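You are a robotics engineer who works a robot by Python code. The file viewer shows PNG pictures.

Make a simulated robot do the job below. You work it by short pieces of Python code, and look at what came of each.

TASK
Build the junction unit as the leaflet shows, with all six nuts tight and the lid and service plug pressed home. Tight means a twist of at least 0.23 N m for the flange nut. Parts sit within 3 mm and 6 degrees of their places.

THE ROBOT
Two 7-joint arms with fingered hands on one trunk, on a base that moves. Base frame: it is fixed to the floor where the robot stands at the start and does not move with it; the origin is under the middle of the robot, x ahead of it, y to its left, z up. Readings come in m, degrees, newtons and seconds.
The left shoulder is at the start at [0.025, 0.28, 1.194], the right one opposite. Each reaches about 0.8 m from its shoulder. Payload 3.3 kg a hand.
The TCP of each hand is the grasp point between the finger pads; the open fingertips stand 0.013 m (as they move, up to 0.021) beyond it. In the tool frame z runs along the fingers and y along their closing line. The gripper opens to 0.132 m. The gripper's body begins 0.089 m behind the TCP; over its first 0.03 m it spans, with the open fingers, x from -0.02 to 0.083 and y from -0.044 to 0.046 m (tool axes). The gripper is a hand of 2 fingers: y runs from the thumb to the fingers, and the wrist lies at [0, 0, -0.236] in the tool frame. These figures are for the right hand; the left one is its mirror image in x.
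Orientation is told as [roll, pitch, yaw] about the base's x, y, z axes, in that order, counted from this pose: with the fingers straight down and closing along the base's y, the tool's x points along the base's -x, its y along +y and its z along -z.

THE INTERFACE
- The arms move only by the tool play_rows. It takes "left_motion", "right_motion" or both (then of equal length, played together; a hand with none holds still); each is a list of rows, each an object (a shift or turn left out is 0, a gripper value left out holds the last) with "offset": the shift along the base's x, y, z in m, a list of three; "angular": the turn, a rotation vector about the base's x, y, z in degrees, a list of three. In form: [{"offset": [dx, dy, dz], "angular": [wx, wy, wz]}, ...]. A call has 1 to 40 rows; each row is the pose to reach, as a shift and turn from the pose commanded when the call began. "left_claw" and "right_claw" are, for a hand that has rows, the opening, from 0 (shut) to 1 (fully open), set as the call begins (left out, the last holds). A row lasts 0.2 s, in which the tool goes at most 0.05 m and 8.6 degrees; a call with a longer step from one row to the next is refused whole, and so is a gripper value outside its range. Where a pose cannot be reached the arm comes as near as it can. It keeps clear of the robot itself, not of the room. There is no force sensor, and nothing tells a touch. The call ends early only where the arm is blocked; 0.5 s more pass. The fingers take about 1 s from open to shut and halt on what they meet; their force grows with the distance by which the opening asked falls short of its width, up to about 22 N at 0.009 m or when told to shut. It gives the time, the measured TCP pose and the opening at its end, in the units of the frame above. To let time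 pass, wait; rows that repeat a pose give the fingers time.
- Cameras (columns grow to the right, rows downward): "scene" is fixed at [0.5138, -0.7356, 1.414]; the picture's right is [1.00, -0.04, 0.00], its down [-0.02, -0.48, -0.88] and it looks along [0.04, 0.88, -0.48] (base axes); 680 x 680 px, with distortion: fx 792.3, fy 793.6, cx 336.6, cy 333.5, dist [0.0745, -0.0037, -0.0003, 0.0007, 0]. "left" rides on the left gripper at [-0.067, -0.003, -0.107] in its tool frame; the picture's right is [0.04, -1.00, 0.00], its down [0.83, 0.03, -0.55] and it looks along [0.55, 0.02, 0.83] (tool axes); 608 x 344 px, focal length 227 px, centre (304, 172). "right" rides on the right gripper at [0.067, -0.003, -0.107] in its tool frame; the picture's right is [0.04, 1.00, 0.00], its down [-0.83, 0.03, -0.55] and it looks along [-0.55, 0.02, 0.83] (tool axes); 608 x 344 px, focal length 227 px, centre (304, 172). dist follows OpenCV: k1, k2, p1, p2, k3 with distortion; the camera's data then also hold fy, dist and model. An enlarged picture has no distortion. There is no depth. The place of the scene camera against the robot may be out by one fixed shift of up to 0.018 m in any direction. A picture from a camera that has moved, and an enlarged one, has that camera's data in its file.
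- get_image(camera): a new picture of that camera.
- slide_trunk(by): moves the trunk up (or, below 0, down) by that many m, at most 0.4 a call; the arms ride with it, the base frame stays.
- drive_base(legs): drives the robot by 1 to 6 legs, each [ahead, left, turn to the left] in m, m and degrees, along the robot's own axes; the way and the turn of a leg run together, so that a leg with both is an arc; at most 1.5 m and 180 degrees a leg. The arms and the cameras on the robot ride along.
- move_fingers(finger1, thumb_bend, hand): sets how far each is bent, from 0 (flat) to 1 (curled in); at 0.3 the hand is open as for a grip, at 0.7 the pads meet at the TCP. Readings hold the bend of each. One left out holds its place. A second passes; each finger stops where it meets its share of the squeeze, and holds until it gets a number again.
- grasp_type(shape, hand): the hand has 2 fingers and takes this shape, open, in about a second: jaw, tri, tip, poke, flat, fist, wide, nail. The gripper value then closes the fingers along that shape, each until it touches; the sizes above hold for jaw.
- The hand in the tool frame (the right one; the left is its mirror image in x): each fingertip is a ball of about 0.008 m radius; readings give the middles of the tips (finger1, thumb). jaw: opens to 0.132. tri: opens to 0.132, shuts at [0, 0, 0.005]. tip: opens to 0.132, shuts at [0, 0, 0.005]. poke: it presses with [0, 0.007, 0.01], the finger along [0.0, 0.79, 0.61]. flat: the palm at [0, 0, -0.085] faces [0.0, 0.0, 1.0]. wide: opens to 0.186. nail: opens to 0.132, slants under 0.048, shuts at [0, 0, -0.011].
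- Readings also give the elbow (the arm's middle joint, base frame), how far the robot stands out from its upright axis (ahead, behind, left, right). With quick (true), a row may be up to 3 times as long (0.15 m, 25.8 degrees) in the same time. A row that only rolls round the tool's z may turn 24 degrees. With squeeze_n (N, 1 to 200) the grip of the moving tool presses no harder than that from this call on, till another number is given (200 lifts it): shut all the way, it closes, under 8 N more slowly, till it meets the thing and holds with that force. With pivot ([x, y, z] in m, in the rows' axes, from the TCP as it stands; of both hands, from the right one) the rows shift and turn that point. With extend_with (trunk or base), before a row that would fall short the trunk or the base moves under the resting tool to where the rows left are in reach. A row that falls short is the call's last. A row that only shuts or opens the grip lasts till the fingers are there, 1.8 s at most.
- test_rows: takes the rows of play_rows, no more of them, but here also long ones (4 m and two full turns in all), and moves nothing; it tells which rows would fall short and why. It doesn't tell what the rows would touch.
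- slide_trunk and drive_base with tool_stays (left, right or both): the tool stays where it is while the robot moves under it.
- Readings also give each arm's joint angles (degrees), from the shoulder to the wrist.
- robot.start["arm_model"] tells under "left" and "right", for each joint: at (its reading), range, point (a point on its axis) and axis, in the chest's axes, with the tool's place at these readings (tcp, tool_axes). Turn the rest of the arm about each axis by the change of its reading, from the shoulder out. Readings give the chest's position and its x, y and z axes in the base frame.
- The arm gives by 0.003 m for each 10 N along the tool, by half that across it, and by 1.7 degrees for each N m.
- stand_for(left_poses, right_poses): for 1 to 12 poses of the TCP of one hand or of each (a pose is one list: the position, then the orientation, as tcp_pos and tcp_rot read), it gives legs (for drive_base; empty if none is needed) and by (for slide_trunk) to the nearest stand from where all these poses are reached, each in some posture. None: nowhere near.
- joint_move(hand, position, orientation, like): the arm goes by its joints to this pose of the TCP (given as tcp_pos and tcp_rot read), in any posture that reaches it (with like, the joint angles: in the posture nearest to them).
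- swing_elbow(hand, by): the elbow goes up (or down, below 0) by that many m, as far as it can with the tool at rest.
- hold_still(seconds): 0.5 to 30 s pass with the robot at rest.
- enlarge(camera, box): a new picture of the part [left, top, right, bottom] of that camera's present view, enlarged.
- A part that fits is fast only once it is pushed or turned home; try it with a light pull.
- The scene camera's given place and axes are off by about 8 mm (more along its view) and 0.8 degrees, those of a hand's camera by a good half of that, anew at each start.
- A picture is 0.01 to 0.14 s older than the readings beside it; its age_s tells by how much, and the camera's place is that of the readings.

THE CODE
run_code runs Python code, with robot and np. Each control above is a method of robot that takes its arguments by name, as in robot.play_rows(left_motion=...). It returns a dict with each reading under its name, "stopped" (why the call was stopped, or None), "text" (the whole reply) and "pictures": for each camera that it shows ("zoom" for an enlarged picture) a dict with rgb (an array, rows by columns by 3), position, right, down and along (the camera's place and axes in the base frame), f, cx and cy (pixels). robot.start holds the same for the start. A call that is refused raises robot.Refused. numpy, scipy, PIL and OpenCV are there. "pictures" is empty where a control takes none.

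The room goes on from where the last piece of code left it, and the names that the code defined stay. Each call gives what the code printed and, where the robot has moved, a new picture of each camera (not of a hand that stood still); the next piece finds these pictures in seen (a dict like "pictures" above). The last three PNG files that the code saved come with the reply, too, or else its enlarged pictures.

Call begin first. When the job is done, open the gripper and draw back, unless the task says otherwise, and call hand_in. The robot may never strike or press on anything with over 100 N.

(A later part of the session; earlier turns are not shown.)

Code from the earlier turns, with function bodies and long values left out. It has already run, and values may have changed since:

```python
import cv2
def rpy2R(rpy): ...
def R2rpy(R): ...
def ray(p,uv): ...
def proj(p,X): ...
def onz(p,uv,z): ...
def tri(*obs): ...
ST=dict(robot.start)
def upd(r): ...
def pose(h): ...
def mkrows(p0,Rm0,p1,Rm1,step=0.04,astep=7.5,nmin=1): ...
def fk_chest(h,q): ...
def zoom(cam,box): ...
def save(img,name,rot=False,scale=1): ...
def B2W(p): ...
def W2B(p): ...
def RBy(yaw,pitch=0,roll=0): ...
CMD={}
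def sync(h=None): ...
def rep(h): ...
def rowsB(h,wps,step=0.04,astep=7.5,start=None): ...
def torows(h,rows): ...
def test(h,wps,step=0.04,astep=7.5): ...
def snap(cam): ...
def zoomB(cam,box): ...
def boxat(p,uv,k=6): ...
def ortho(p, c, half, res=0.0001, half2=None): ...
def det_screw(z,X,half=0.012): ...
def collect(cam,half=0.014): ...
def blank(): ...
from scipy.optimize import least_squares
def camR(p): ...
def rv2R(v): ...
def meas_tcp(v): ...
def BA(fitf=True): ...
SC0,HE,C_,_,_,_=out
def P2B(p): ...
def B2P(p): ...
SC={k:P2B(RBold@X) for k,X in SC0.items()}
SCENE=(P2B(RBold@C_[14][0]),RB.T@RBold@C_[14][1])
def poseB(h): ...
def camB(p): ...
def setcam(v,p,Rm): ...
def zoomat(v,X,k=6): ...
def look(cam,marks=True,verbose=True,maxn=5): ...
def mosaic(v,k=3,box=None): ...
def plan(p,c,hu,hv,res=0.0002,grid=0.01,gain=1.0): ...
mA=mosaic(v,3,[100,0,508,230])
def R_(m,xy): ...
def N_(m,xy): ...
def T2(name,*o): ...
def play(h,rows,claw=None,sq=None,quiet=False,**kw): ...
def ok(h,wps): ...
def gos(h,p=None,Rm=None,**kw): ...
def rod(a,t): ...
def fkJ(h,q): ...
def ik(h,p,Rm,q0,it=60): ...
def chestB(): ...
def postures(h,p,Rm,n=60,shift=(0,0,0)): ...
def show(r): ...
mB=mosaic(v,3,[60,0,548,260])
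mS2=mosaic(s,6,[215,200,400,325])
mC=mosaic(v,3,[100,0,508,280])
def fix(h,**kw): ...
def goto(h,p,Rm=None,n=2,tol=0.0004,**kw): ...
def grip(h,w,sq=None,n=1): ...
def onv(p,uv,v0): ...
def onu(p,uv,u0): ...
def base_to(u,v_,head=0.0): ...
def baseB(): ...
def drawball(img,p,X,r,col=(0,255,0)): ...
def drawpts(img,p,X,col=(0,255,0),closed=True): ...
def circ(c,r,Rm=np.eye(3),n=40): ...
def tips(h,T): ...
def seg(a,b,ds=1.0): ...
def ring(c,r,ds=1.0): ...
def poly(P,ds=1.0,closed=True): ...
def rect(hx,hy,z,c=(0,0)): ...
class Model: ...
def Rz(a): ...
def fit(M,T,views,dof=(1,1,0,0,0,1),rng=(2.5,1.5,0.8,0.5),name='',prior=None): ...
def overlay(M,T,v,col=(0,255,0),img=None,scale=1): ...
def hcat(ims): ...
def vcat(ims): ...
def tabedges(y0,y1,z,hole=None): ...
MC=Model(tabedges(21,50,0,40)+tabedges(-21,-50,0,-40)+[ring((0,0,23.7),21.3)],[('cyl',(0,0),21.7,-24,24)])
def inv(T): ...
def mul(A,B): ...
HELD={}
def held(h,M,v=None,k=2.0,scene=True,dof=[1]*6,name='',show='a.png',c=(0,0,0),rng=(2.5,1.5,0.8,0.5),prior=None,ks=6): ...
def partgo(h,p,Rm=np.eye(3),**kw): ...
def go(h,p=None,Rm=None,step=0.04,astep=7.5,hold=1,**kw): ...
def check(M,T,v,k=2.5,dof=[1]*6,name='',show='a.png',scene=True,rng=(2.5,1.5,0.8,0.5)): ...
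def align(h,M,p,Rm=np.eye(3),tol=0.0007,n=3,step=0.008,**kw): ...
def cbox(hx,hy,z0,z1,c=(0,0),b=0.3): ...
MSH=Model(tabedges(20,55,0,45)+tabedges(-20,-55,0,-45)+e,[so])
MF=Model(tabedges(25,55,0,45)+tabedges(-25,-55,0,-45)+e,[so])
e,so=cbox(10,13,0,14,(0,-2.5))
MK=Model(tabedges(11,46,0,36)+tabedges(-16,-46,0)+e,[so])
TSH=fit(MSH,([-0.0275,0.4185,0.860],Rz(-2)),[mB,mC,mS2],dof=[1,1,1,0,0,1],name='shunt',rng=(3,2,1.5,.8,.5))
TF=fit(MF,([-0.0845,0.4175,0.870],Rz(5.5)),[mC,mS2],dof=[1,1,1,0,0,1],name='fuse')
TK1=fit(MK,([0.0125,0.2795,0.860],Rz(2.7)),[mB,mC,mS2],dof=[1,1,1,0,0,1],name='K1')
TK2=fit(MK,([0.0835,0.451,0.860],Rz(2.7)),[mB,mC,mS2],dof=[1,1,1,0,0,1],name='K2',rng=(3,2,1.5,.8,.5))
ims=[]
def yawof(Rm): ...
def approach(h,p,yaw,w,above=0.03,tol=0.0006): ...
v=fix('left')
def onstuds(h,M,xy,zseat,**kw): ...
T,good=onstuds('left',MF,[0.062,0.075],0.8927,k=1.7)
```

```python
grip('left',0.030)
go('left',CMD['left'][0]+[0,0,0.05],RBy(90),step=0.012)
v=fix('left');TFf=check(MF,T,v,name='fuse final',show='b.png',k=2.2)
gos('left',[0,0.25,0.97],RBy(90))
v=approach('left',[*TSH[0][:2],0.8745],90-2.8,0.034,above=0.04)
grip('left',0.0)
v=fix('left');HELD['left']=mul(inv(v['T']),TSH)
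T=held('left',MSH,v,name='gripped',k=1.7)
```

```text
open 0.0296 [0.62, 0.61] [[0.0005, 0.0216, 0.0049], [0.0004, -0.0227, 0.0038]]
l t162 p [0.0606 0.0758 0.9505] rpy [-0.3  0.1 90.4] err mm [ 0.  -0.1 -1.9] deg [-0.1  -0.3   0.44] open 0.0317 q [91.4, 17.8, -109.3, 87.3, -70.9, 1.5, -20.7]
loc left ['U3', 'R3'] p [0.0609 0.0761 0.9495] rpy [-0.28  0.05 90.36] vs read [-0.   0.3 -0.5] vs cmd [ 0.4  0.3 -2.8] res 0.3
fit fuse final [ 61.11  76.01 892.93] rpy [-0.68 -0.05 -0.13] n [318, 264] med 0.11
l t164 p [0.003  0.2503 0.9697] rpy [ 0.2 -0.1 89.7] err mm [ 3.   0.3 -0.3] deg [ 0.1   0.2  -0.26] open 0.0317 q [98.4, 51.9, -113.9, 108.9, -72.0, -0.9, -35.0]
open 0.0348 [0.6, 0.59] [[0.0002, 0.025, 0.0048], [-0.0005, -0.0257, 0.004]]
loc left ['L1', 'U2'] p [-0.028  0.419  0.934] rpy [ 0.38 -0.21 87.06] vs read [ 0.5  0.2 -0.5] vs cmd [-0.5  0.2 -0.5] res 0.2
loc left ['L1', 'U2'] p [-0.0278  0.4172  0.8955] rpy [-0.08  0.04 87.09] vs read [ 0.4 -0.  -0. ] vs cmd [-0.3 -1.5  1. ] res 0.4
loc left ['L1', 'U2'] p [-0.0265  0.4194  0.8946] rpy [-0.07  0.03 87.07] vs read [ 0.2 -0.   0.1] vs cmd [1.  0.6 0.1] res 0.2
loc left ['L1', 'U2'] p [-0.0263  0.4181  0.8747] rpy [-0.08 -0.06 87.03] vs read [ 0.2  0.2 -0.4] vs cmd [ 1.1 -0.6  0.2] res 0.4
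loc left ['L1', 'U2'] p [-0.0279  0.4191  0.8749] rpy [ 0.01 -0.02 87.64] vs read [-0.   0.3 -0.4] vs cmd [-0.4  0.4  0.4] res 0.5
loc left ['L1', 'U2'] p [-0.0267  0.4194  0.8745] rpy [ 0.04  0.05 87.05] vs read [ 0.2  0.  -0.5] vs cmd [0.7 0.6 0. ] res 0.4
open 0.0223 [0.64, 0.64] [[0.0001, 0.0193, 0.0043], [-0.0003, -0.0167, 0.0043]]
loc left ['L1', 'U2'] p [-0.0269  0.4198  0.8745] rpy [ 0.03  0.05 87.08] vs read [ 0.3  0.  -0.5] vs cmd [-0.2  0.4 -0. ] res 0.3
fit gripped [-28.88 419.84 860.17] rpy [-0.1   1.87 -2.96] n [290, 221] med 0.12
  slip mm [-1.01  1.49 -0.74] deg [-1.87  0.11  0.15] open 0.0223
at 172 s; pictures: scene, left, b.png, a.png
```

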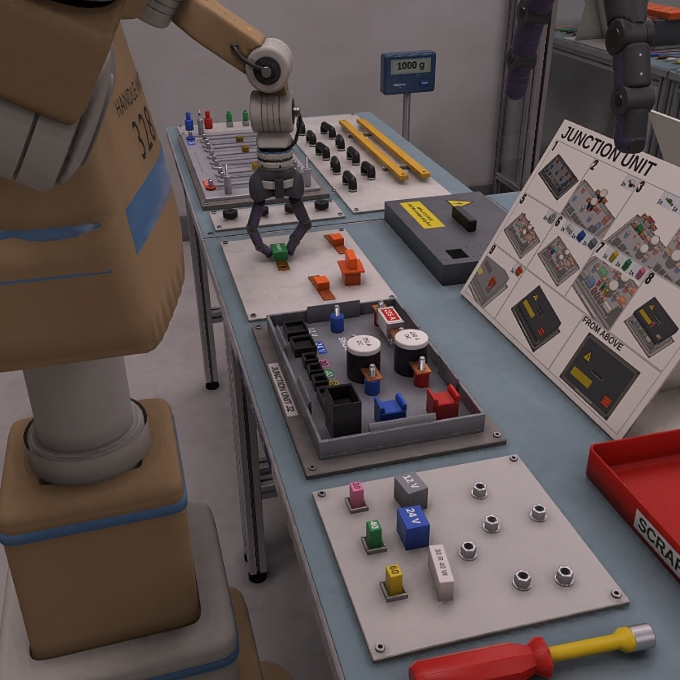

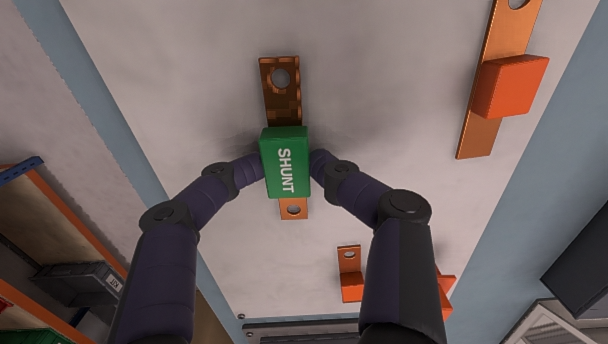

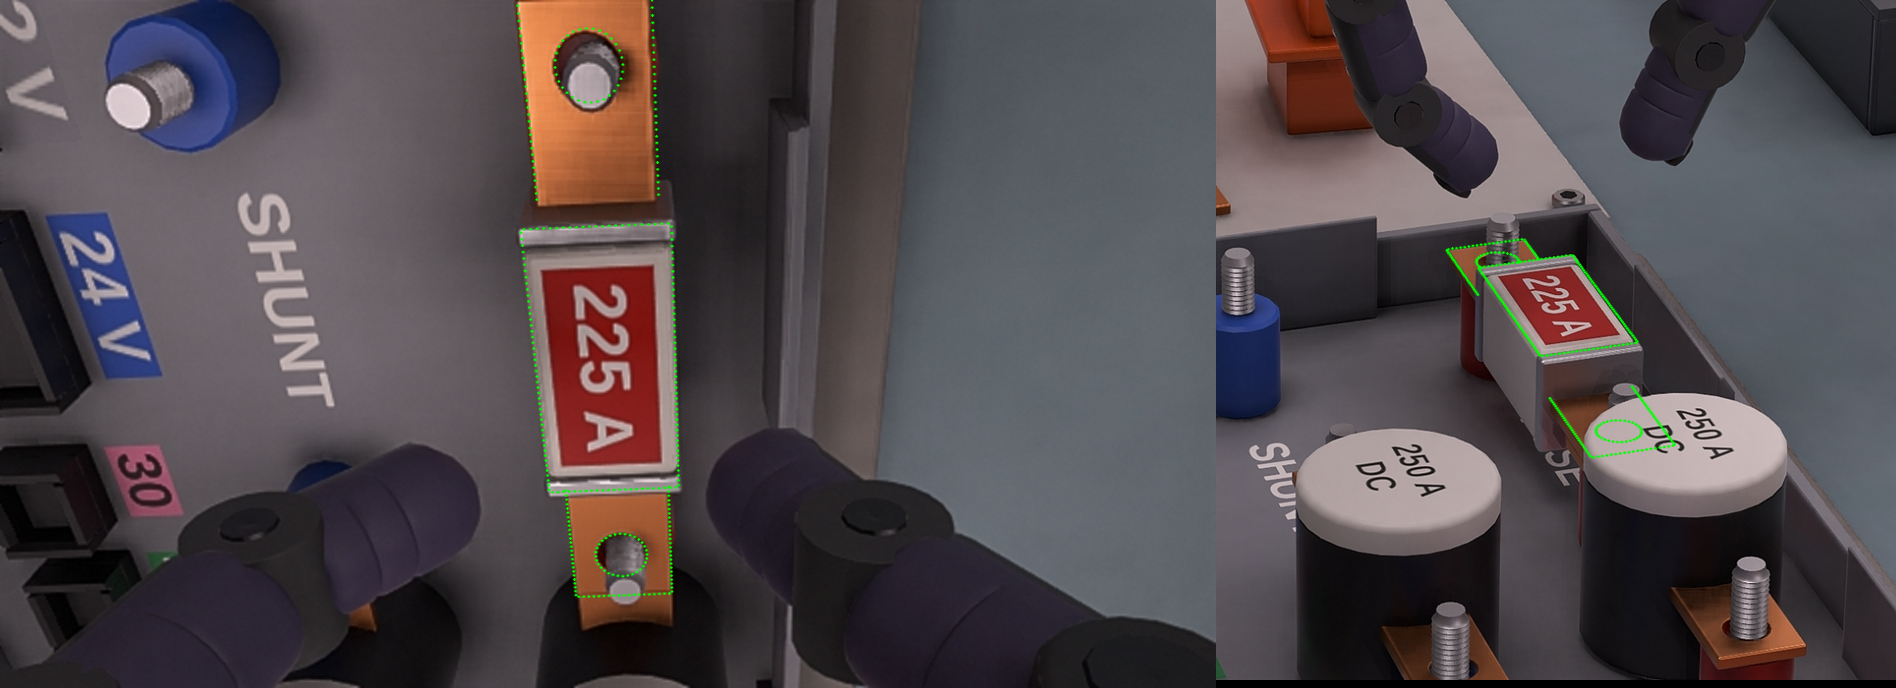

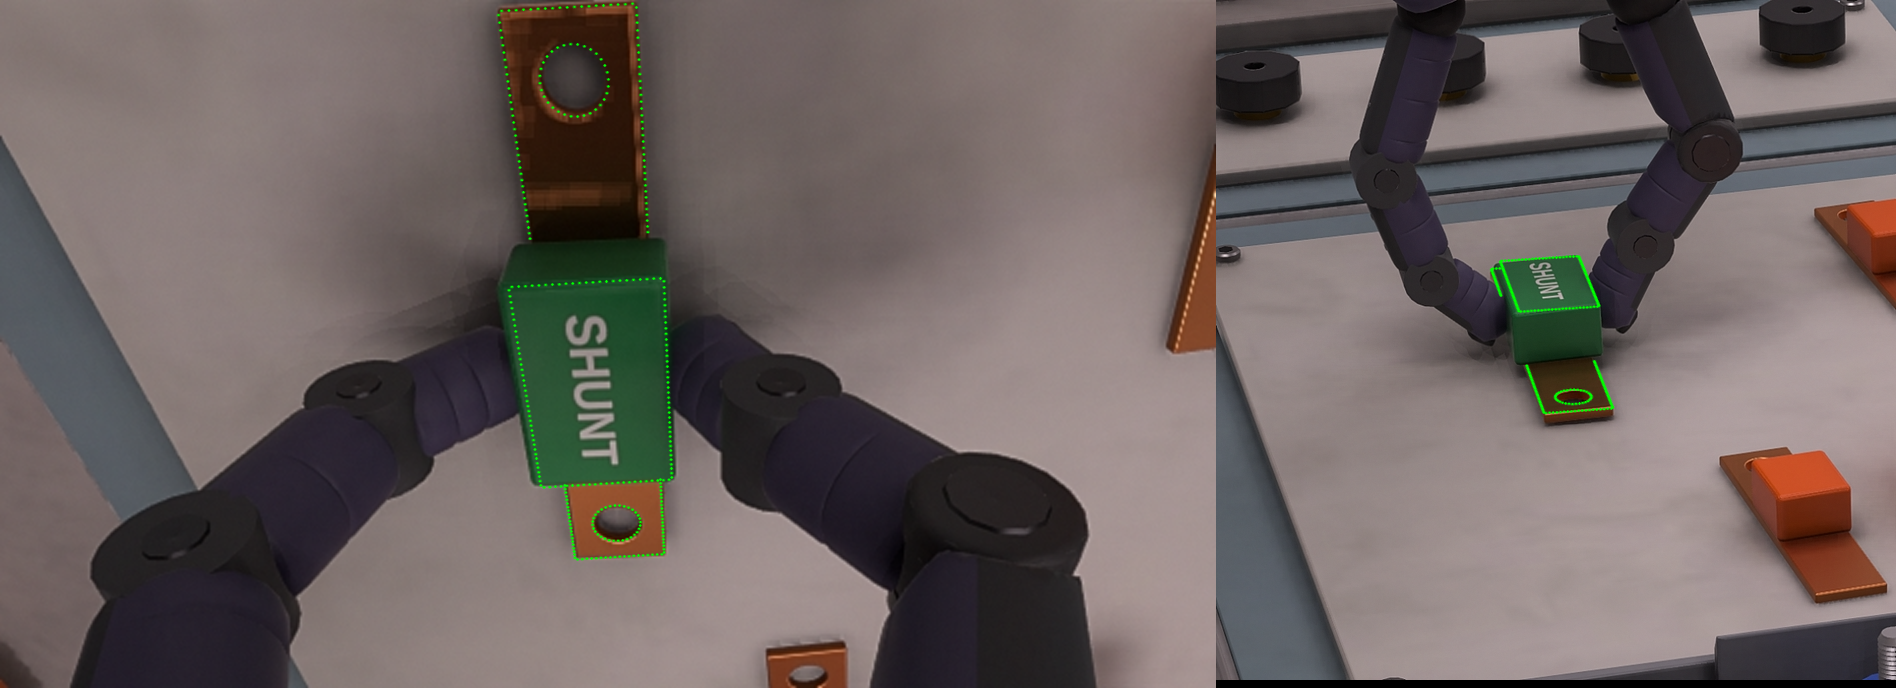

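```python
e,so=cbox(12.8,20,-3,17);MSH=Model(tabedges(20,55,0,45)+tabedges(-20,-55,0,-45)+e,[so])
HELD['left']=mul(inv(v['T']),(T[0],Rz(-2.96)))
D5=[1,1,1,1,0,1]
T=held('left',MSH,v,name='gripped',k=1.7,dof=D5)
go('left',CMD['left'][0]+[0,0,0.085],step=0.015)
partgo('left',[-0.02,0.25,0.955],step=0.03)
T,good=onstuds('left',MSH,[-0.004,0.075],0.8927,k=1.7,dof=D5)
```

```text
fit gripped [-29.06 419.97 860.11] rpy [-0.37 -0.02 -2.86] n [339, 260] med 0.09
  slip mm [-0.12  0.18  0.06] deg [ 0.02  0.37 -0.1 ] open 0.0223
l t175 p [-0.0278  0.4184  0.9591] rpy [ 0.  0. 87.] err mm [-0.9 -1.4 -0.4] deg [ 0.05 -0.04 -0.04] open 0.0223 q [99.9, 73.0, -117.5, 92.3, -71.4, 2.0, -74.6]
loc left [] p [-0.0033  0.0739  0.9601] rpy [ 0.15 -0.08 89.7 ] vs read [0. 0. 0.] vs cmd [-1.5 -0.9  0.8] res 0.0
fit over [ -5.08  74.59 946.73] rpy [ 0.09  0.1  -0.18] n [323, 215] med 0.11
  slip mm [-0.55 -0.46 -0.96] deg [-0.   -0.33 -0.06] open 0.0224
loc left [] p [-0.0031  0.0746  0.9339] rpy [ 0.   -0.02 90.25] vs read [0. 0. 0.] vs cmd [-0.9  0.2 -1.5] res 0.0
fit align [ -4.56  75.32 920.84] rpy [-0.31 -0.05  0.47] n [325, 279] med 0.12
  slip mm [-0.1  -0.29 -0.34] deg [-0.    0.33 -0.1 ] open 0.0224
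loc left [] p [-0.0009  0.0752  0.9272] rpy [-0.04 -0.61 89.75] vs read [0. 0. 0.] vs cmd [1.7 1.  3.1] res 0.0
fit align [ -2.6   75.2  912.75] rpy [ 0.48 -0.1  -0.12] n [343, 280] med 0.12
  slip mm [0.9  0.32 1.34] deg [ 0.   -0.2   0.08] open 0.0224
loc left [] p [-0.0032  0.0755  0.9232] rpy [ 0.21 -0.14 89.73] vs read [0. 0. 0.] vs cmd [-1.   0.3 -2.2] res 0.0
fit align [ -4.83  75.91 909.56] rpy [ 0.08  0.16 -0.01] n [331, 283] med 0.11
  slip mm [-0.56 -0.2  -0.79] deg [-0.   -0.06 -0.12] open 0.0224
loc left [] p [-0.0026  0.0729  0.9242] rpy [ 0.23 -0.08 89.74] vs read [0. 0. 0.] vs cmd [-0.2 -1.7 -0.4] res 0.0
fit align [ -4.23  73.32 910.63] rpy [ 0.01  0.18 -0.01] n [333, 282] med 0.12
  slip mm [ 0.03 -0.    0.  ] deg [-0.    0.    0.01] open 0.0224
NOT ALIGNED
at 182 s; pictures: scene, left, a.png
```

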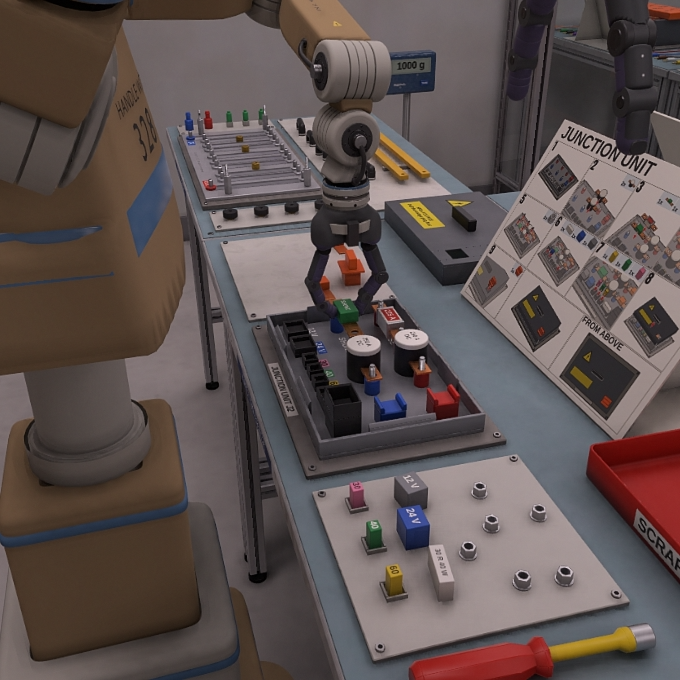

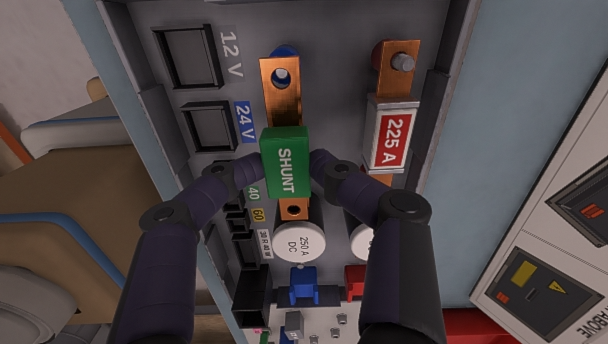

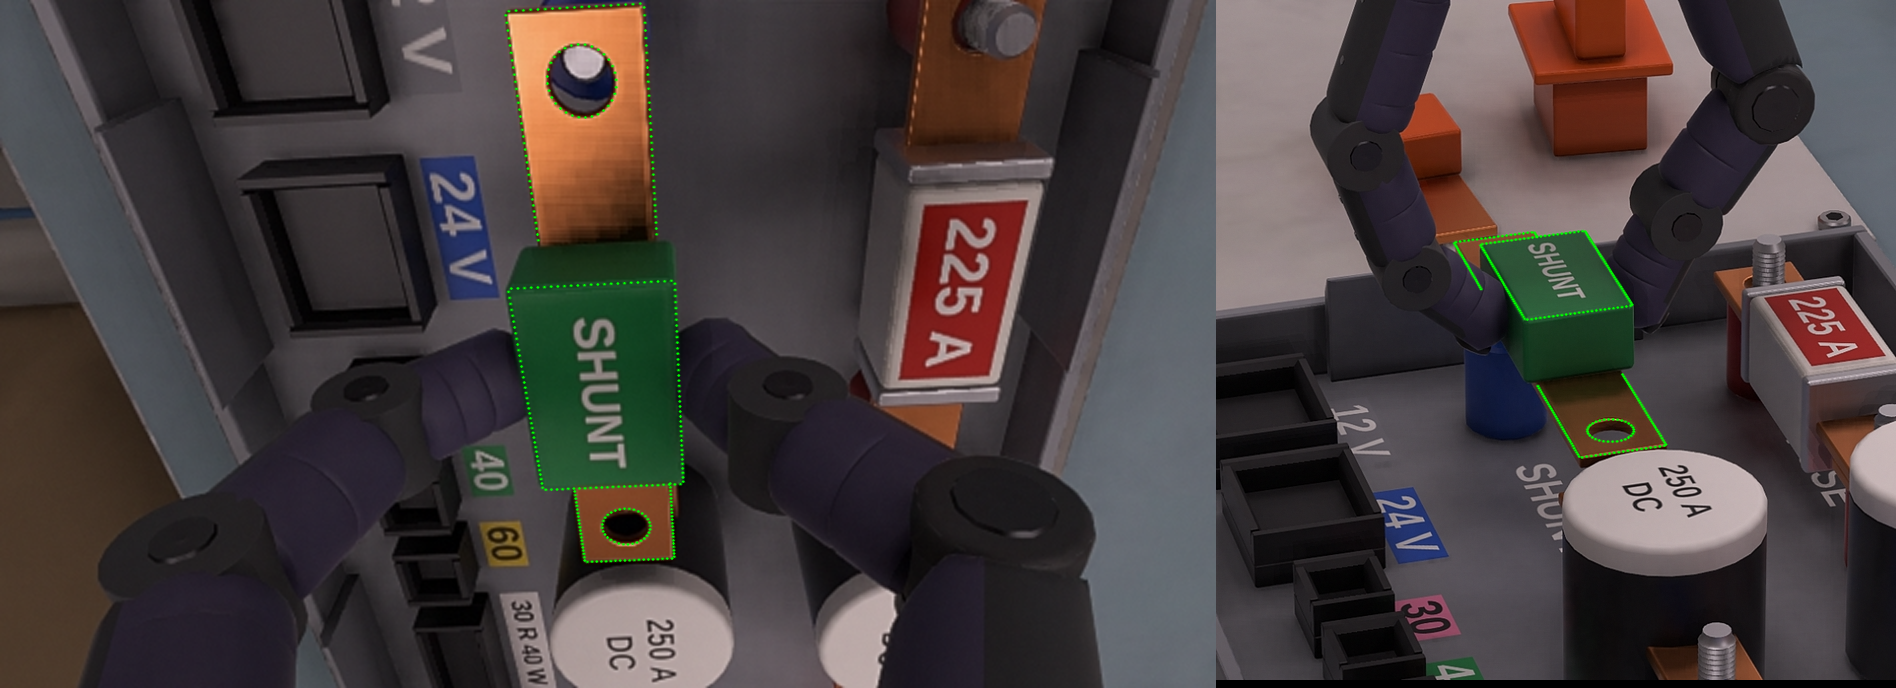

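```python
ZF=0.8651
im=plan(mA,[-0.01,0.02,ZF],0.09,0.13,0.0002);save(im,'b.png')
TPL={}
def addtpl(name,src,c,hu,hv):
    img,_=ortho(src,np.array(c),hu,0.0001,hv);TPL[name]=(np.array(c),hu,hv,img.astype(np.float32))
for n,c,hu,hv in [('t12',(-0.040,0.117),0.005,0.012),('t24',(-0.0395,0.076),0.0052,0.013),('t30',(-0.0455,0.0325),0.005,0.007),('t40',(-0.0455,0.007),0.005,0.007),('t60',(-0.0455,-0.019),0.005,0.007),('t30R',(-0.0455,-0.062),0.0045,0.02),('tSH',(-0.004,0.075),0.007,0.022),('tFU',(0.062,0.075),0.007,0.018)]:
    addtpl(n,mA,[*c,ZF],hu,hv)
save(hcat([np.pad(t[3].astype(np.uint8),((0,0),(0,6),(0,0))) for t in TPL.values()]),'c.png')
```

```text
at 182 s; pictures: b.png
```

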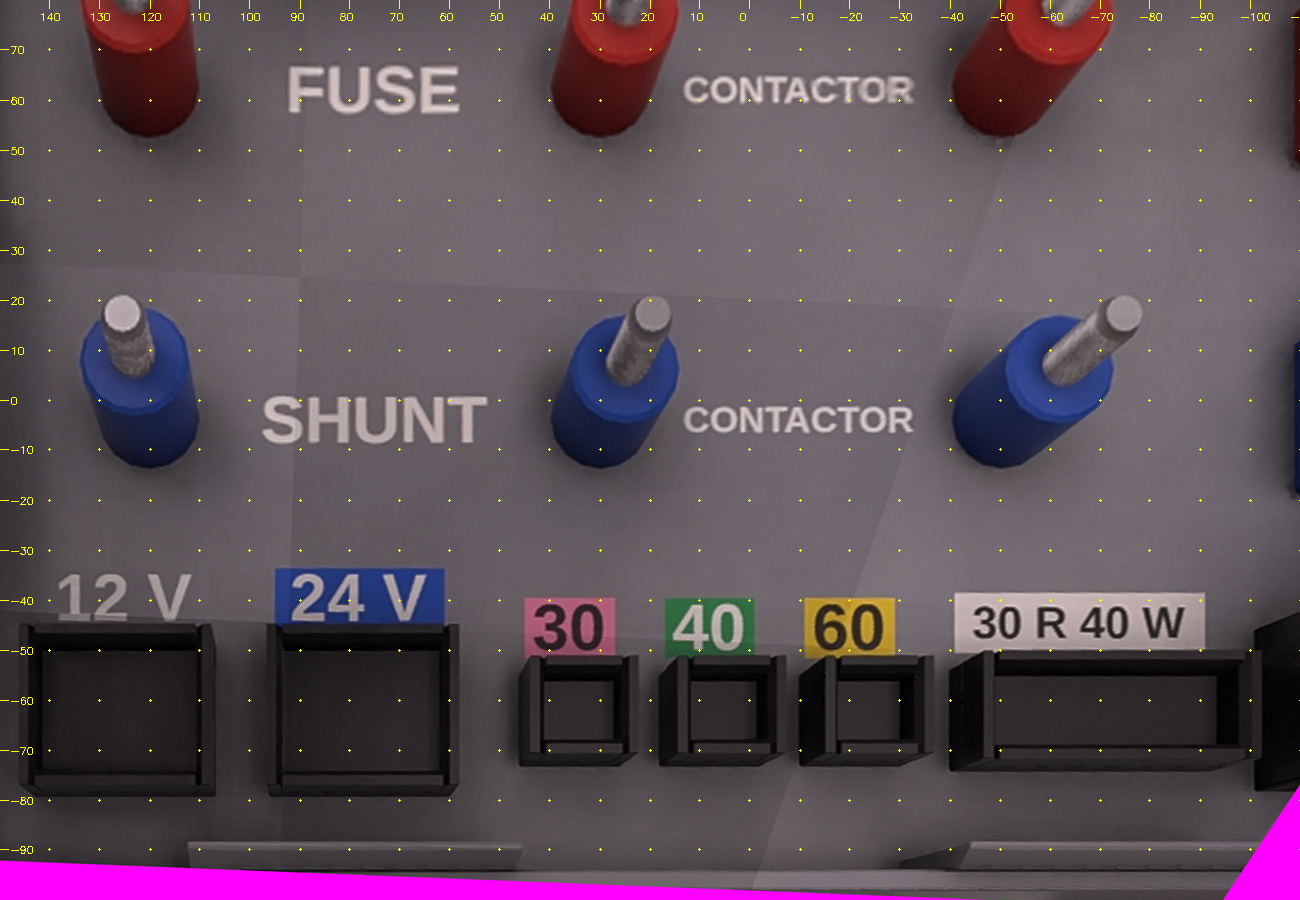

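```python
TPL={}
for n,c,hu,hv in [('t12',(-0.0385,0.125),0.005,0.015),('t24',(-0.038,0.078),0.006,0.019),('t30',(-0.0445,0.036),0.006,0.011),('t40',(-0.0445,0.008),0.006,0.011),('t60',(-0.0445,-0.020),0.006,0.011),('t30R',(-0.0435,-0.066),0.006,0.024)]:
    addtpl(n,mA,[*c,ZF],hu,hv)
def det_tpl(z,name,m=0.003):
    c,hu,hv,tp=TPL[name];img,f=ortho(z,c,hu+m,0.0001,hv+m)
    if ((img[...,0]==255)&(img[...,1]==0)&(img[...,2]==255)).mean()>0.02: return None
    s=cv2.matchTemplate(img.astype(np.float32),tp,cv2.TM_CCOEFF_NORMED);iy,ix=np.unravel_index(s.argmax(),s.shape)
    if s.max()<0.88 or iy in(0,s.shape[0]-1) or ix in(0,s.shape[1]-1): return None
    sub=lambda a,b,c_:(a-c_)/(2*(a-2*b+c_))
    return f(ix+sub(*s[iy,ix-1:ix+2])+tp.shape[1]/2-.5,iy+sub(*s[iy-1:iy+2,ix])+tp.shape[0]/2-.5),s.max()
def look(cam,marks=True,verbose=True,maxn=5):
    v=snap(cam)
    if cam=='scene': return setcam(v,*SCENE)
    p0,Rm0=meas_tcp(v);t,Rc=HE[cam]
    setcam(v,p0+Rm0@t,Rm0@Rc);v['T']=(p0,Rm0);v['n']=0
    if not marks: return v
    obs=[];H,W=v['rgb'].shape[:2];LM=dict(SC);LM.update({k:t_[0] for k,t_ in TPL.items()});nt=0
    for k,X in sorted(LM.items(),key=lambda kv:np.linalg.norm(kv[1]-v['position'])):
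        if (X-v['position'])@v['along']<0.03 or np.linalg.norm(X-v['position'])>(0.55 if k in SC else 0.3): continue
        uv=proj(v,X)
        if not(6<uv[0]<W-6 and 6<uv[1]<H-6): continue
        if k in TPL:
            if nt>=3: continue
            if det_tpl(zoomat(v,X,3),k) is None: continue
            d=det_tpl(LASTZ[0],k);nt+=1
        else: d=det_screw(zoomat(v,X),X,0.009)
        if d is None: continue
        c=camR(v).T@(d[0]-v['position']);obs.append((k,c[:2]/c[2]))
        if len(obs)>=maxn: break
    def f(d):
        p=p0+d[:3];Rm=rv2R(d[3:])@Rm0;r=[]
        for k,xy in obs:
            c=(Rm@Rc).T@(LM[k]-p-Rm@t);r+=list((c[:2]/c[2]-xy)/(0.00025 if k in SC else 0.0006))
        return np.r_[r,d/([0.0005]*3+[0.001]*3)]
    s=least_squares(f,np.zeros(6),x_scale=0.001,loss='soft_l1',f_scale=3);d=s.x
    p=p0+d[:3];Rm=rv2R(d[3:])@Rm0
    setcam(v,p+Rm@t,Rm@Rc);v['T']=(p,Rm);v['n']=len(obs)
    if verbose: print('loc',cam[0],','.join(k for k,_ in obs),'p',np.round(p*1000,1),'rpy',np.round(R2rpy(Rm),1),'vs read',np.round(d[:3]*1000,1),'vs cmd',np.round((p-CMD[cam][0])*1000,1),'res %.1f'%(np.abs(s.fun[:2*len(obs)]).max() if obs else 0))
    return v
LASTZ=[None]
def zoomat(v,X,k=6):
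    uv=proj(v,X) if len(X)==3 else X
    z=dict(zoom(v['cam'],boxat(v,uv,k)));z['cam']=v['cam'];z['T']=v.get('T')
    LASTZ[0]=setcam(z,v['position'],camR(v));return z
T=held('left',MSH,name='now',k=1.7,dof=D5)
partgo('left',[-0.004,0.0746,0.9085],step=0.004);T=held('left',MSH,name='now',k=1.7,dof=D5)
if np.hypot(T[0][0]+.004,T[0][1]-.075)<0.0012:
    partgo('left',[-0.004,0.075,0.901],step=0.004);T=held('left',MSH,name='on studs',k=1.7,dof=D5)
    if T[0][2]<0.904:
        partgo('left',[-0.004,0.075,0.8925],step=0.004);T=held('left',MSH,name='seated',k=1.7,dof=D5)
```

```text
loc l t12,t24,t40 p [ -2.6  72.4 924.3] rpy [ 0.2 -0.1 89.8] vs read [ 0.  -0.5  0.1] vs cmd [ 0.  -0.5  0.1] res 0.3
fit now [ -4.26  72.89 910.87] rpy [ 0.03  0.18 -0.02] n [331, 281] med 0.11
  slip mm [-0.12  0.07 -0.13] deg [ 0.   -0.02  0.03] open 0.0224
loc l t12,t24,t40 p [ -1.8  75.1 922. ] rpy [-0.2 -0.  89.7] vs read [ 0.  -0.8 -0.1] vs cmd [0.5 1.  0. ] res 0.2
fit now [ -3.45  75.57 908.41] rpy [-0.14 -0.24 -0.02] n [332, 279] med 0.11
  slip mm [0.02 0.05 0.11] deg [ 0.    0.09 -0.01] open 0.0224
loc l t12,t24,t40 p [ -1.9  74.5 915.3] rpy [-0.3 -0.  89.8] vs read [-0.3 -0.6  0.2] vs cmd [0.4 0.  0.7] res 0.3
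fit on studs [ -3.56  75.   901.79] rpy [-0.05 -0.3  -0.04] n [333, 237] med 0.14
  slip mm [ 0.    0.03 -0.06] deg [-0.   -0.07  0.03] open 0.0224
loc l t12,t24,t40 p [ -2.8  73.8 906.2] rpy [ 0.3 -0.2 89.7] vs read [ 0.1 -1.2  0.6] vs cmd [-0.5 -0.7  0.2] res 0.3
fit seated [ -4.48  74.36 892.68] rpy [ 0.3   0.26 -0.22] n [330, 231] med 0.13
  slip mm [-0.05 -0.09 -0.  ] deg [ 0.   -0.18  0.14] open 0.0224
at 184 s; pictures: scene, left, a.png
```

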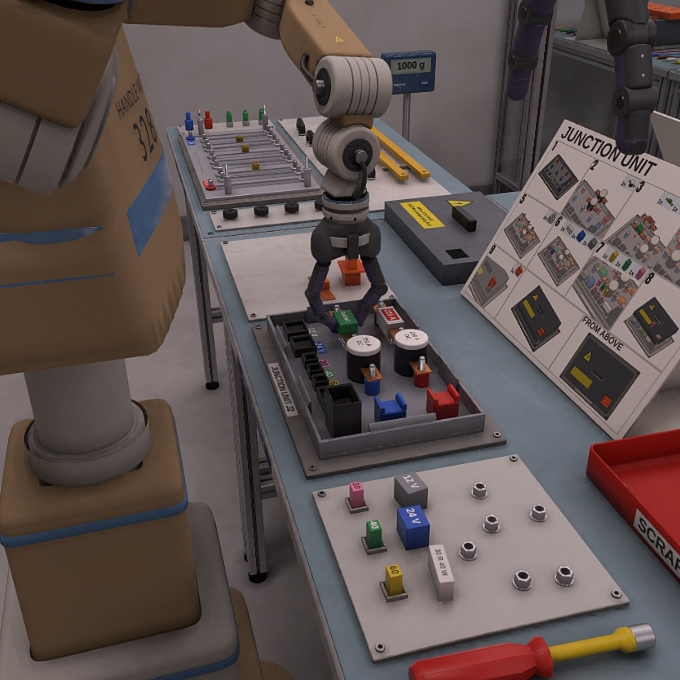

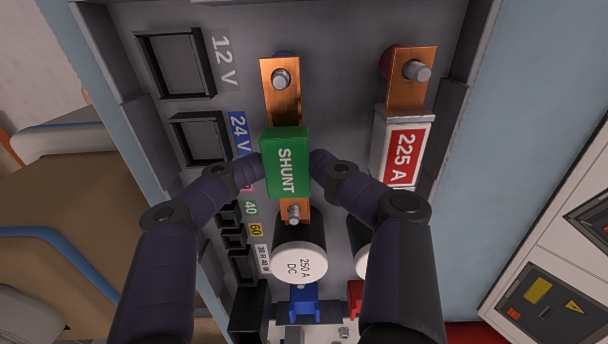

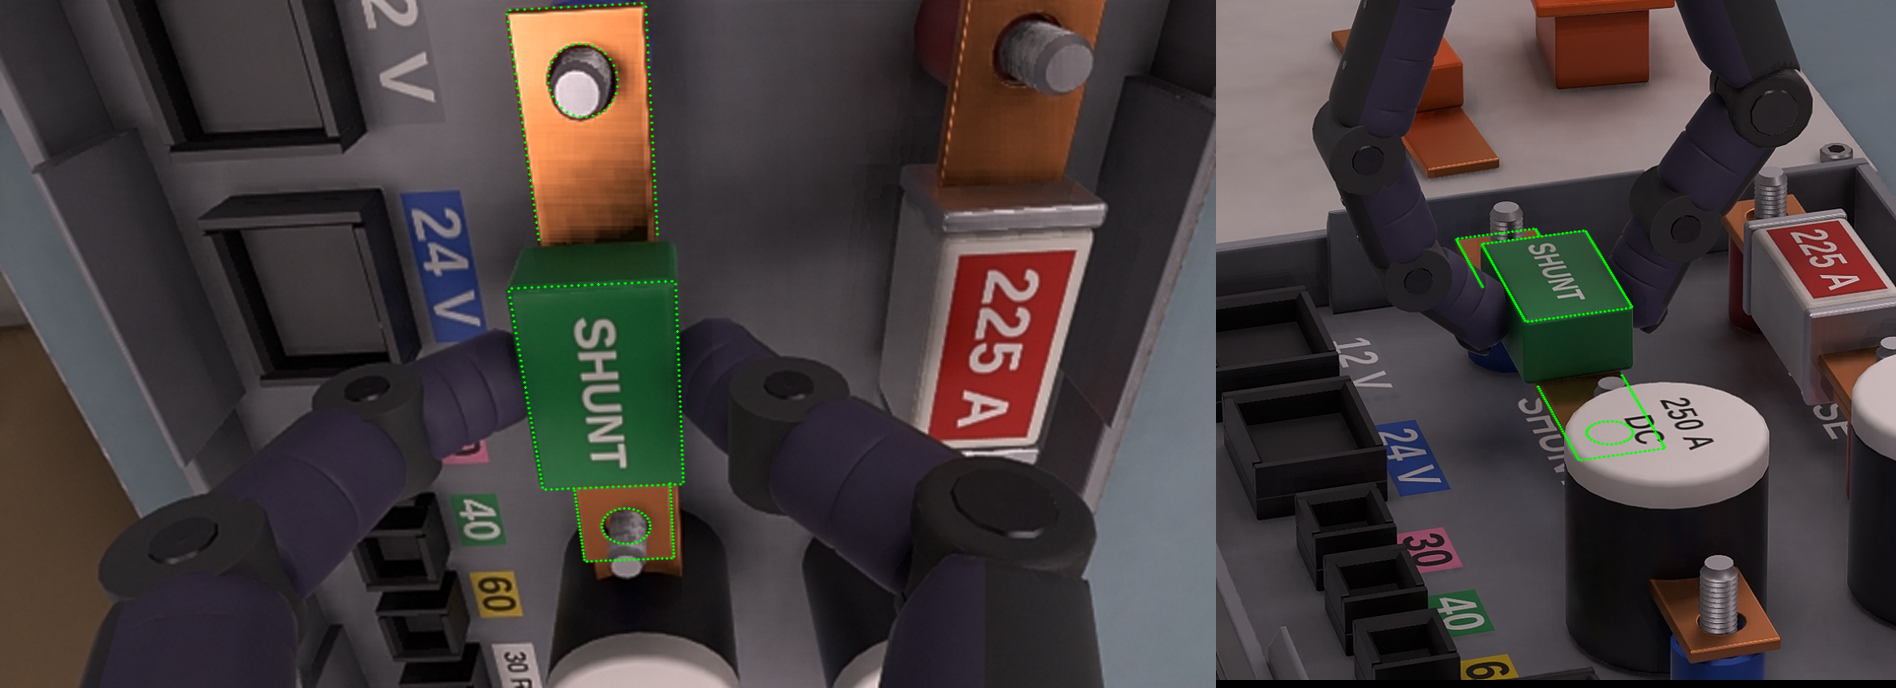

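```python
grip('left',0.032)
go('left',CMD['left'][0]+[0,0,0.055],step=0.012)
v=fix('left');TSHf=check(MSH,T,v,name='shunt final',show=None,k=2.2,dof=D5)
gos('left',[0.03,-0.10,0.97],RBy(90))
v=fix('left');mD=mosaic(v,4,[150,20,460,200]);save(mD['rgb'],'a.png')
save(plan(mD,[0.03,-0.11,0.8897],0.06,0.05,0.000125),'b.png')
```

```text
open 0.0322 [0.61, 0.61] [[0.0003, 0.0224, 0.0046], [0.0002, -0.0237, 0.0037]]
l t187 p [-0.0028  0.0736  0.9604] rpy [ 0.2 -0.1 89.6] err mm [-0.  -0.2 -0.8] deg [-0.1  -0.11 -0.09] open 0.0326 q [95.8, 21.0, -112.3, 107.8, -69.2, -1.1, -5.3]
loc l t12,t24,t60 p [ -2.3  74.  961.6] rpy [ 0.2 -0.1 89.7] vs read [-0.3 -0.   0.6] vs cmd [0.5 0.3 0.4] res 0.4
fit shunt final [ -4.26  74.3  892.43] rpy [ 0.02  0.26 -0.17] n [330, 239] med 0.11
l t188 p [ 0.0308 -0.1002  0.97  ] rpy [ 0.3  0.2 90.1] err mm [ 0.8 -0.2  0. ] deg [-0.2   0.3   0.14] open 0.0326 q [93.7, -13.5, -109.8, 68.3, -71.7, 10.8, -7.4]
loc l t30R,R4,R1 p [ 31.2 -99.2 969.8] rpy [ 0.4  0.1 90.2] vs read [0.3 0.4 0. ] vs cmd [ 1.2  0.8 -0.2] res 0.3
at 188 s; pictures: scene, left, a.png, b.png
```

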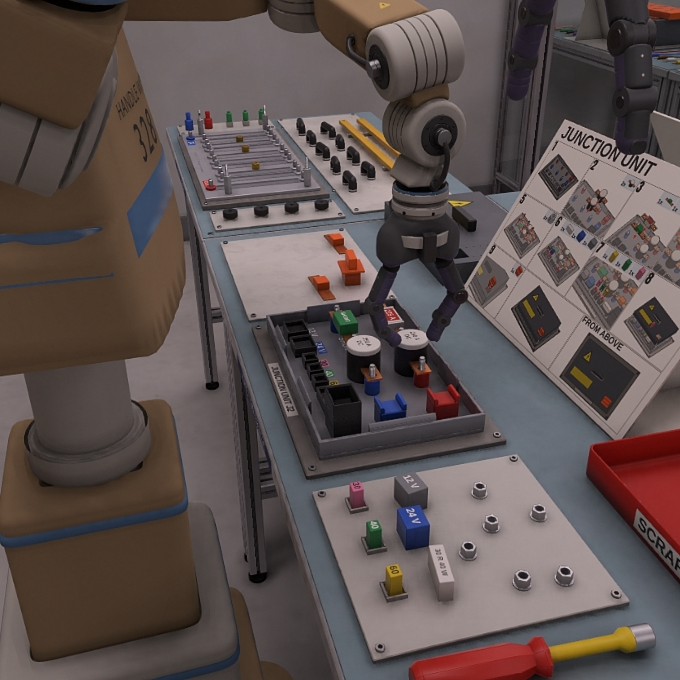

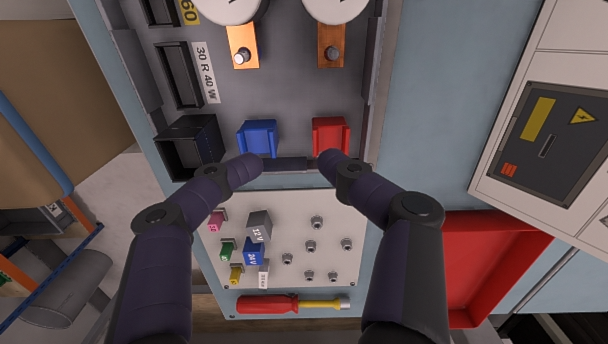

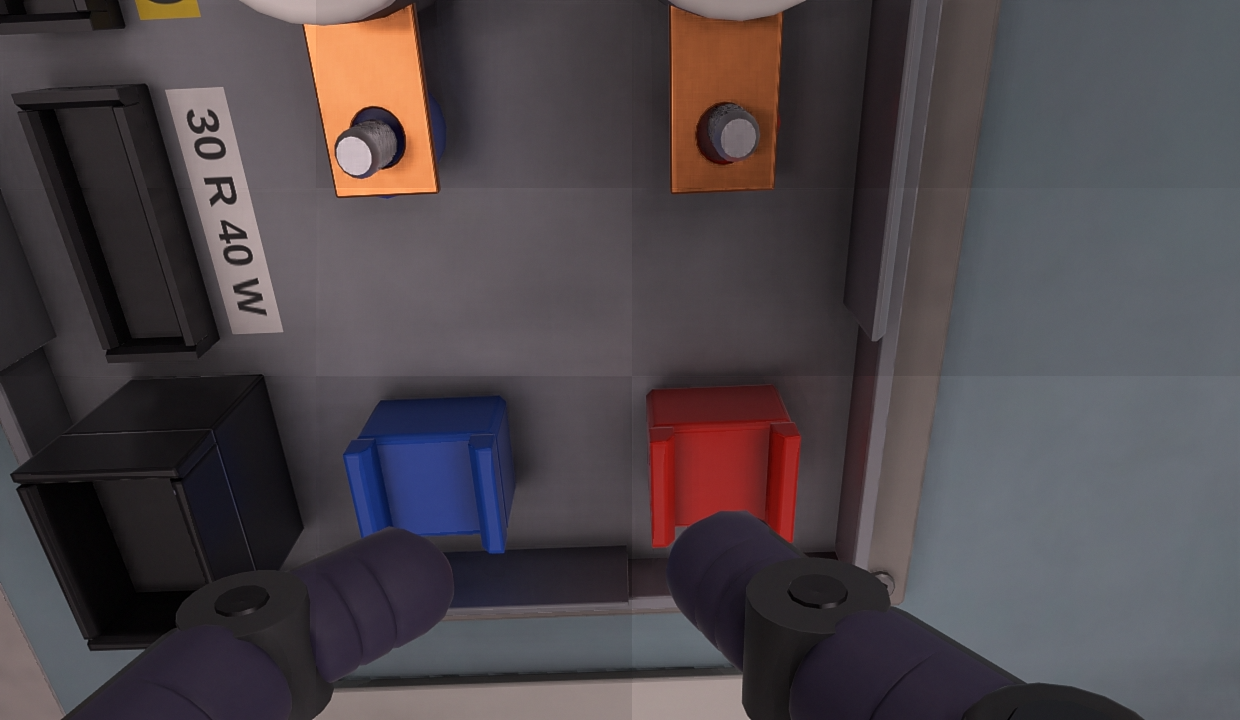

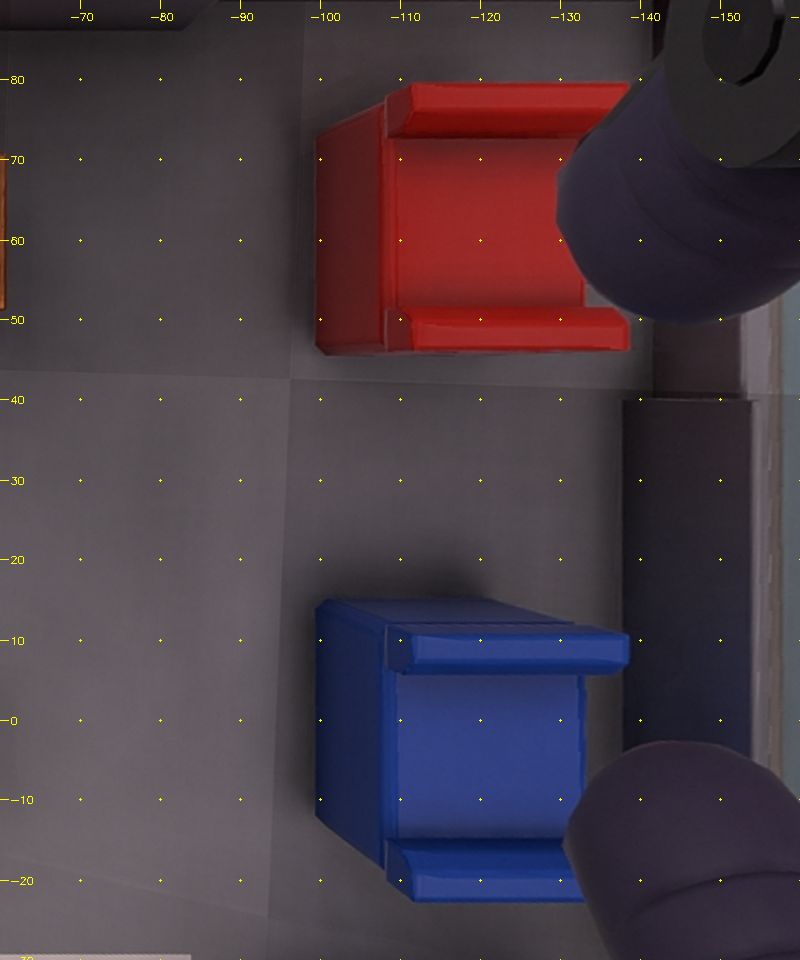

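```python
def sideview(p,c,ax1,ax2,h1,h2,res=0.0002,grid=0.01,gain=1.3):
    n=int(2*h1/res);m=int(2*h2/res);a=-h1+(np.arange(n)+.5)*res;b=h2-(np.arange(m)+.5)*res;A,Bq=np.meshgrid(a,b)
    X=np.array(c)+A.reshape(-1,1)*np.array(ax1)+Bq.reshape(-1,1)*np.array(ax2);px=proj(p,X).reshape(m,n,2).astype(np.float32)
    img=np.clip(cv2.remap(p['rgb'],px[...,0]-.5,px[...,1]-.5,cv2.INTER_CUBIC)*gain,0,255).astype(np.uint8)
    for i in range(-int(h1/grid),int(h1/grid)+1):
        x=int((i*grid+h1)/res);cv2.putText(img,'%d'%round(i*grid*1000),(x-8,12),0,0.35,(255,255,0),1)
        for j in range(-int(h2/grid),int(h2/grid)+1):
            y=int((h2-j*grid)/res);cv2.circle(img,(x,y),1,(255,255,0),-1)
            if i==0: cv2.putText(img,'%d'%round(j*grid*1000),(2,y+4),0,0.35,(255,255,0),1)
    return img
gos('left',[0.012,0.278,0.95],RBy(92.8));grip('left',0.027)
v=fix('left');s=look('scene');z=zoomat(s,v['T'][0]+[0,0,0.02],5)
save(sideview(z,v['T'][0],-v['T'][1][:,1],-v['T'][1][:,2],0.08,0.09,gain=1.6),'a.png')
e1,s1=cbox(17.5,24,24,28);e2,s2=cbox(6,20,28,48)
z=zoomat(v,np.array([0.064,0.292,0.885]),2.5);save(plan(z,[0.05,0.29,0.8845],0.05,0.05,0.000125),'b.png')
```

```text
l t192 p [0.0096 0.2765 0.9502] rpy [-0.3 -0.1 92.7] err mm [-2.4 -1.5  0.2] deg [ 0.11 -0.29 -0.06] open 0.0325 q [98.5, 53.3, -120.2, 103.8, -65.7, -1.1, -38.8]
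open 0.0278 [0.63, 0.62] [[0.0001, 0.0206, 0.005], [0.0004, -0.0226, 0.0042]]
loc l L3,L1 p [ 10.1 277.4 949.6] rpy [-0.3 -0.  92.8] vs read [ 0.1  0.2 -0.6] vs cmd [-1.9 -0.6 -0.4] res 0.2
at 192 s; pictures: scene, left, a.png, b.png
```

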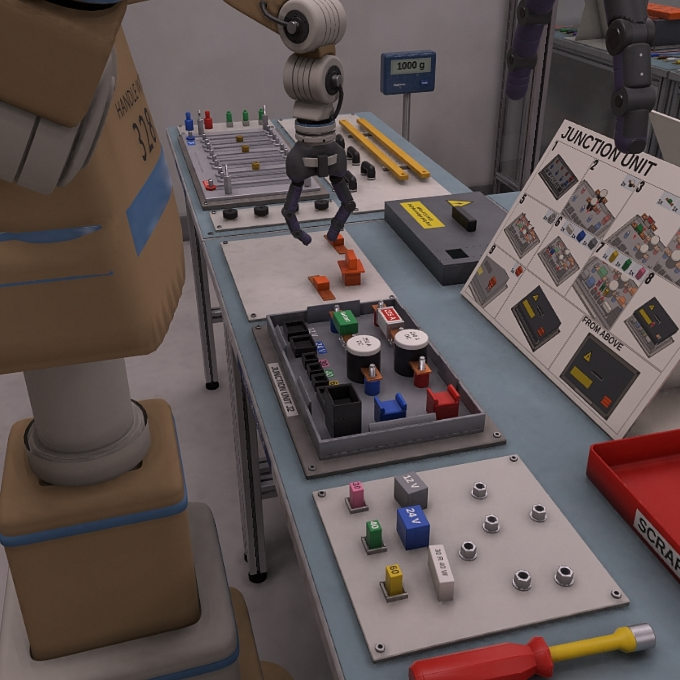

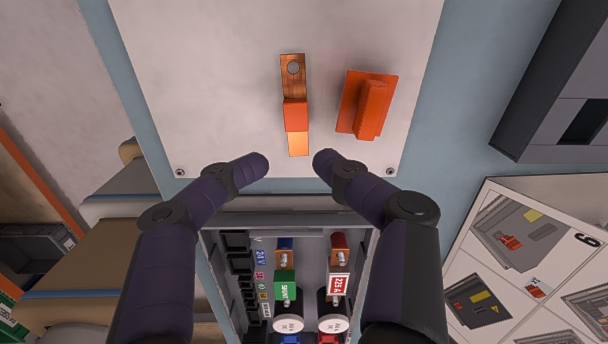

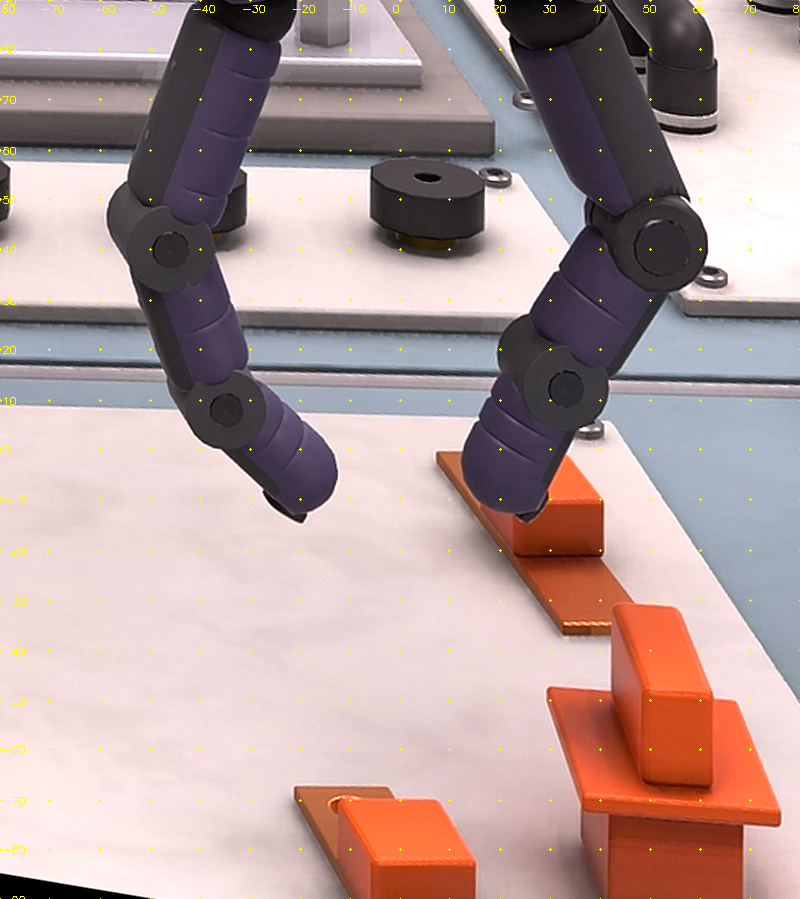

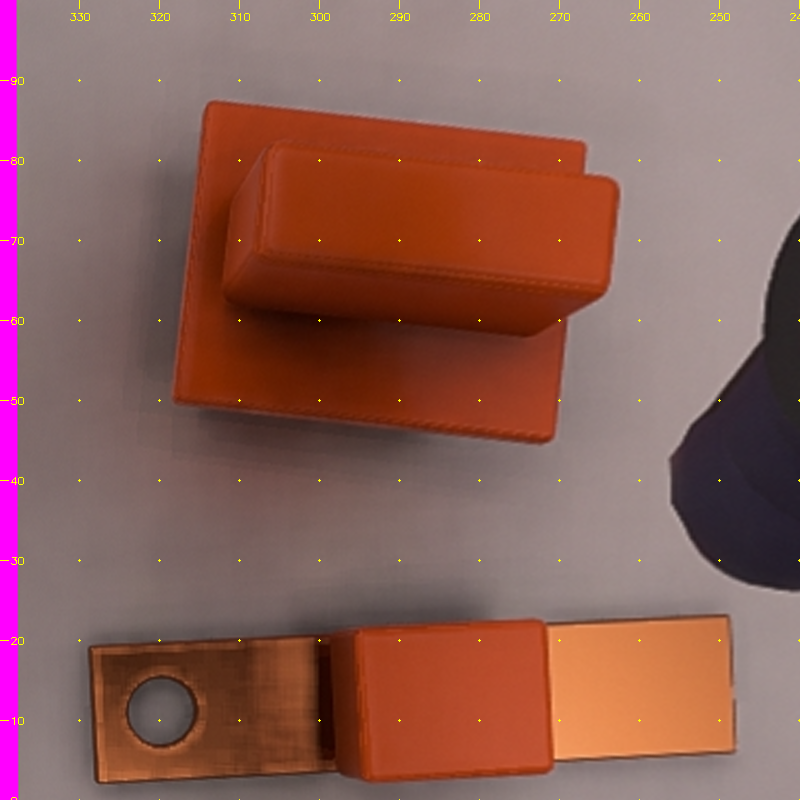

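```python
def blockc(T): return T[0]+T[1]@np.array([0,-0.0025,0])
TK1=check(MK,TK1,v,k=2.2,dof=[1,1,1,0,0,1],name='K1',show=None)
c=blockc(TK1)
gos('left',[c[0],c[1],0.95],RBy(182.8))
v=approach('left',[c[0],c[1],0.8743],182.8,0.035,above=0.04)
s=look('scene');z=zoomat(s,c,6);save(z['rgb'],'b.png')
grip('left',0.0)
v=fix('left');HELD['left']=mul(inv(v['T']),TK1)
T=held('left',MK,v,name='gripped',k=1.9)
```

```text
fit K1 [ 12.2  279.91 859.25] rpy [0.   0.   2.56] n [264, 238] med 0.13
l t196 p [0.0122 0.2756 0.9496] rpy [   0.3   -0.3 -177.3] err mm [-0.1 -1.8 -0.4] deg [-0.31  0.29 -0.06] open 0.0279 q [94.7, 53.8, -113.2, 102.1, -70.3, -1.3, 49.6]
open 0.0352 [0.6, 0.59] [[0.0005, 0.0247, 0.0053], [0.0004, -0.0259, 0.0037]]
loc l L3,L4 p [ 13.2 276.6 933.8] rpy [   0.2   -0.4 -177.4] vs read [-0.2  0.3 -0.5] vs cmd [ 0.8 -0.8 -0.5] res 0.1
loc l L3,L4 p [ 11.5 277.3 896.5] rpy [  -0.1    0.2 -177.5] vs read [0.  0.1 0.4] vs cmd [-0.8 -0.1  2.2] res 0.2
loc l L3,L4 p [ 12.5 278.4 894.1] rpy [  -0.     0.1 -177. ] vs read [-0.6 -0.5 -0.4] vs cmd [ 0.1  1.  -0.2] res 0.1
loc l L3,L4 p [ 12.2 277.1 872.9] rpy [  -0.1    0.  -176.9] vs read [-0.   0.3 -0.4] vs cmd [-0.2 -0.3 -1.4] res 0.1
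loc l L3,L4 p [ 12.1 278.5 874.5] rpy [   0.1    0.1 -177.5] vs read [-0.4 -0.6  0. ] vs cmd [-0.2  1.1  0.2] res 0.1
loc l L3,L4 p [ 12.6 276.2 874. ] rpy [   0.    -0.1 -176.9] vs read [ 0.1  0.4 -0.1] vs cmd [ 0.3 -1.2 -0.3] res 0.1
open 0.0239 [0.64, 0.63] [[-0.0002, 0.0185, 0.0039], [-0.0002, -0.0185, 0.0043]]
loc l L3,L4 p [ 12.6 276.4 874. ] rpy [   0.    -0.1 -176.9] vs read [0.1 0.5 0.1] vs cmd [ 0.1  0.3 -0. ] res 0.1
fit gripped [ 12.56 277.7  859.86] rpy [ 0.28 -0.55  2.48] n [172, 195] med 0.10
  slip mm [ 0.24  2.23 -0.61] deg [0.28 0.55 0.08] open 0.0239
at 202 s; pictures: scene, left, b.png, a.png
```

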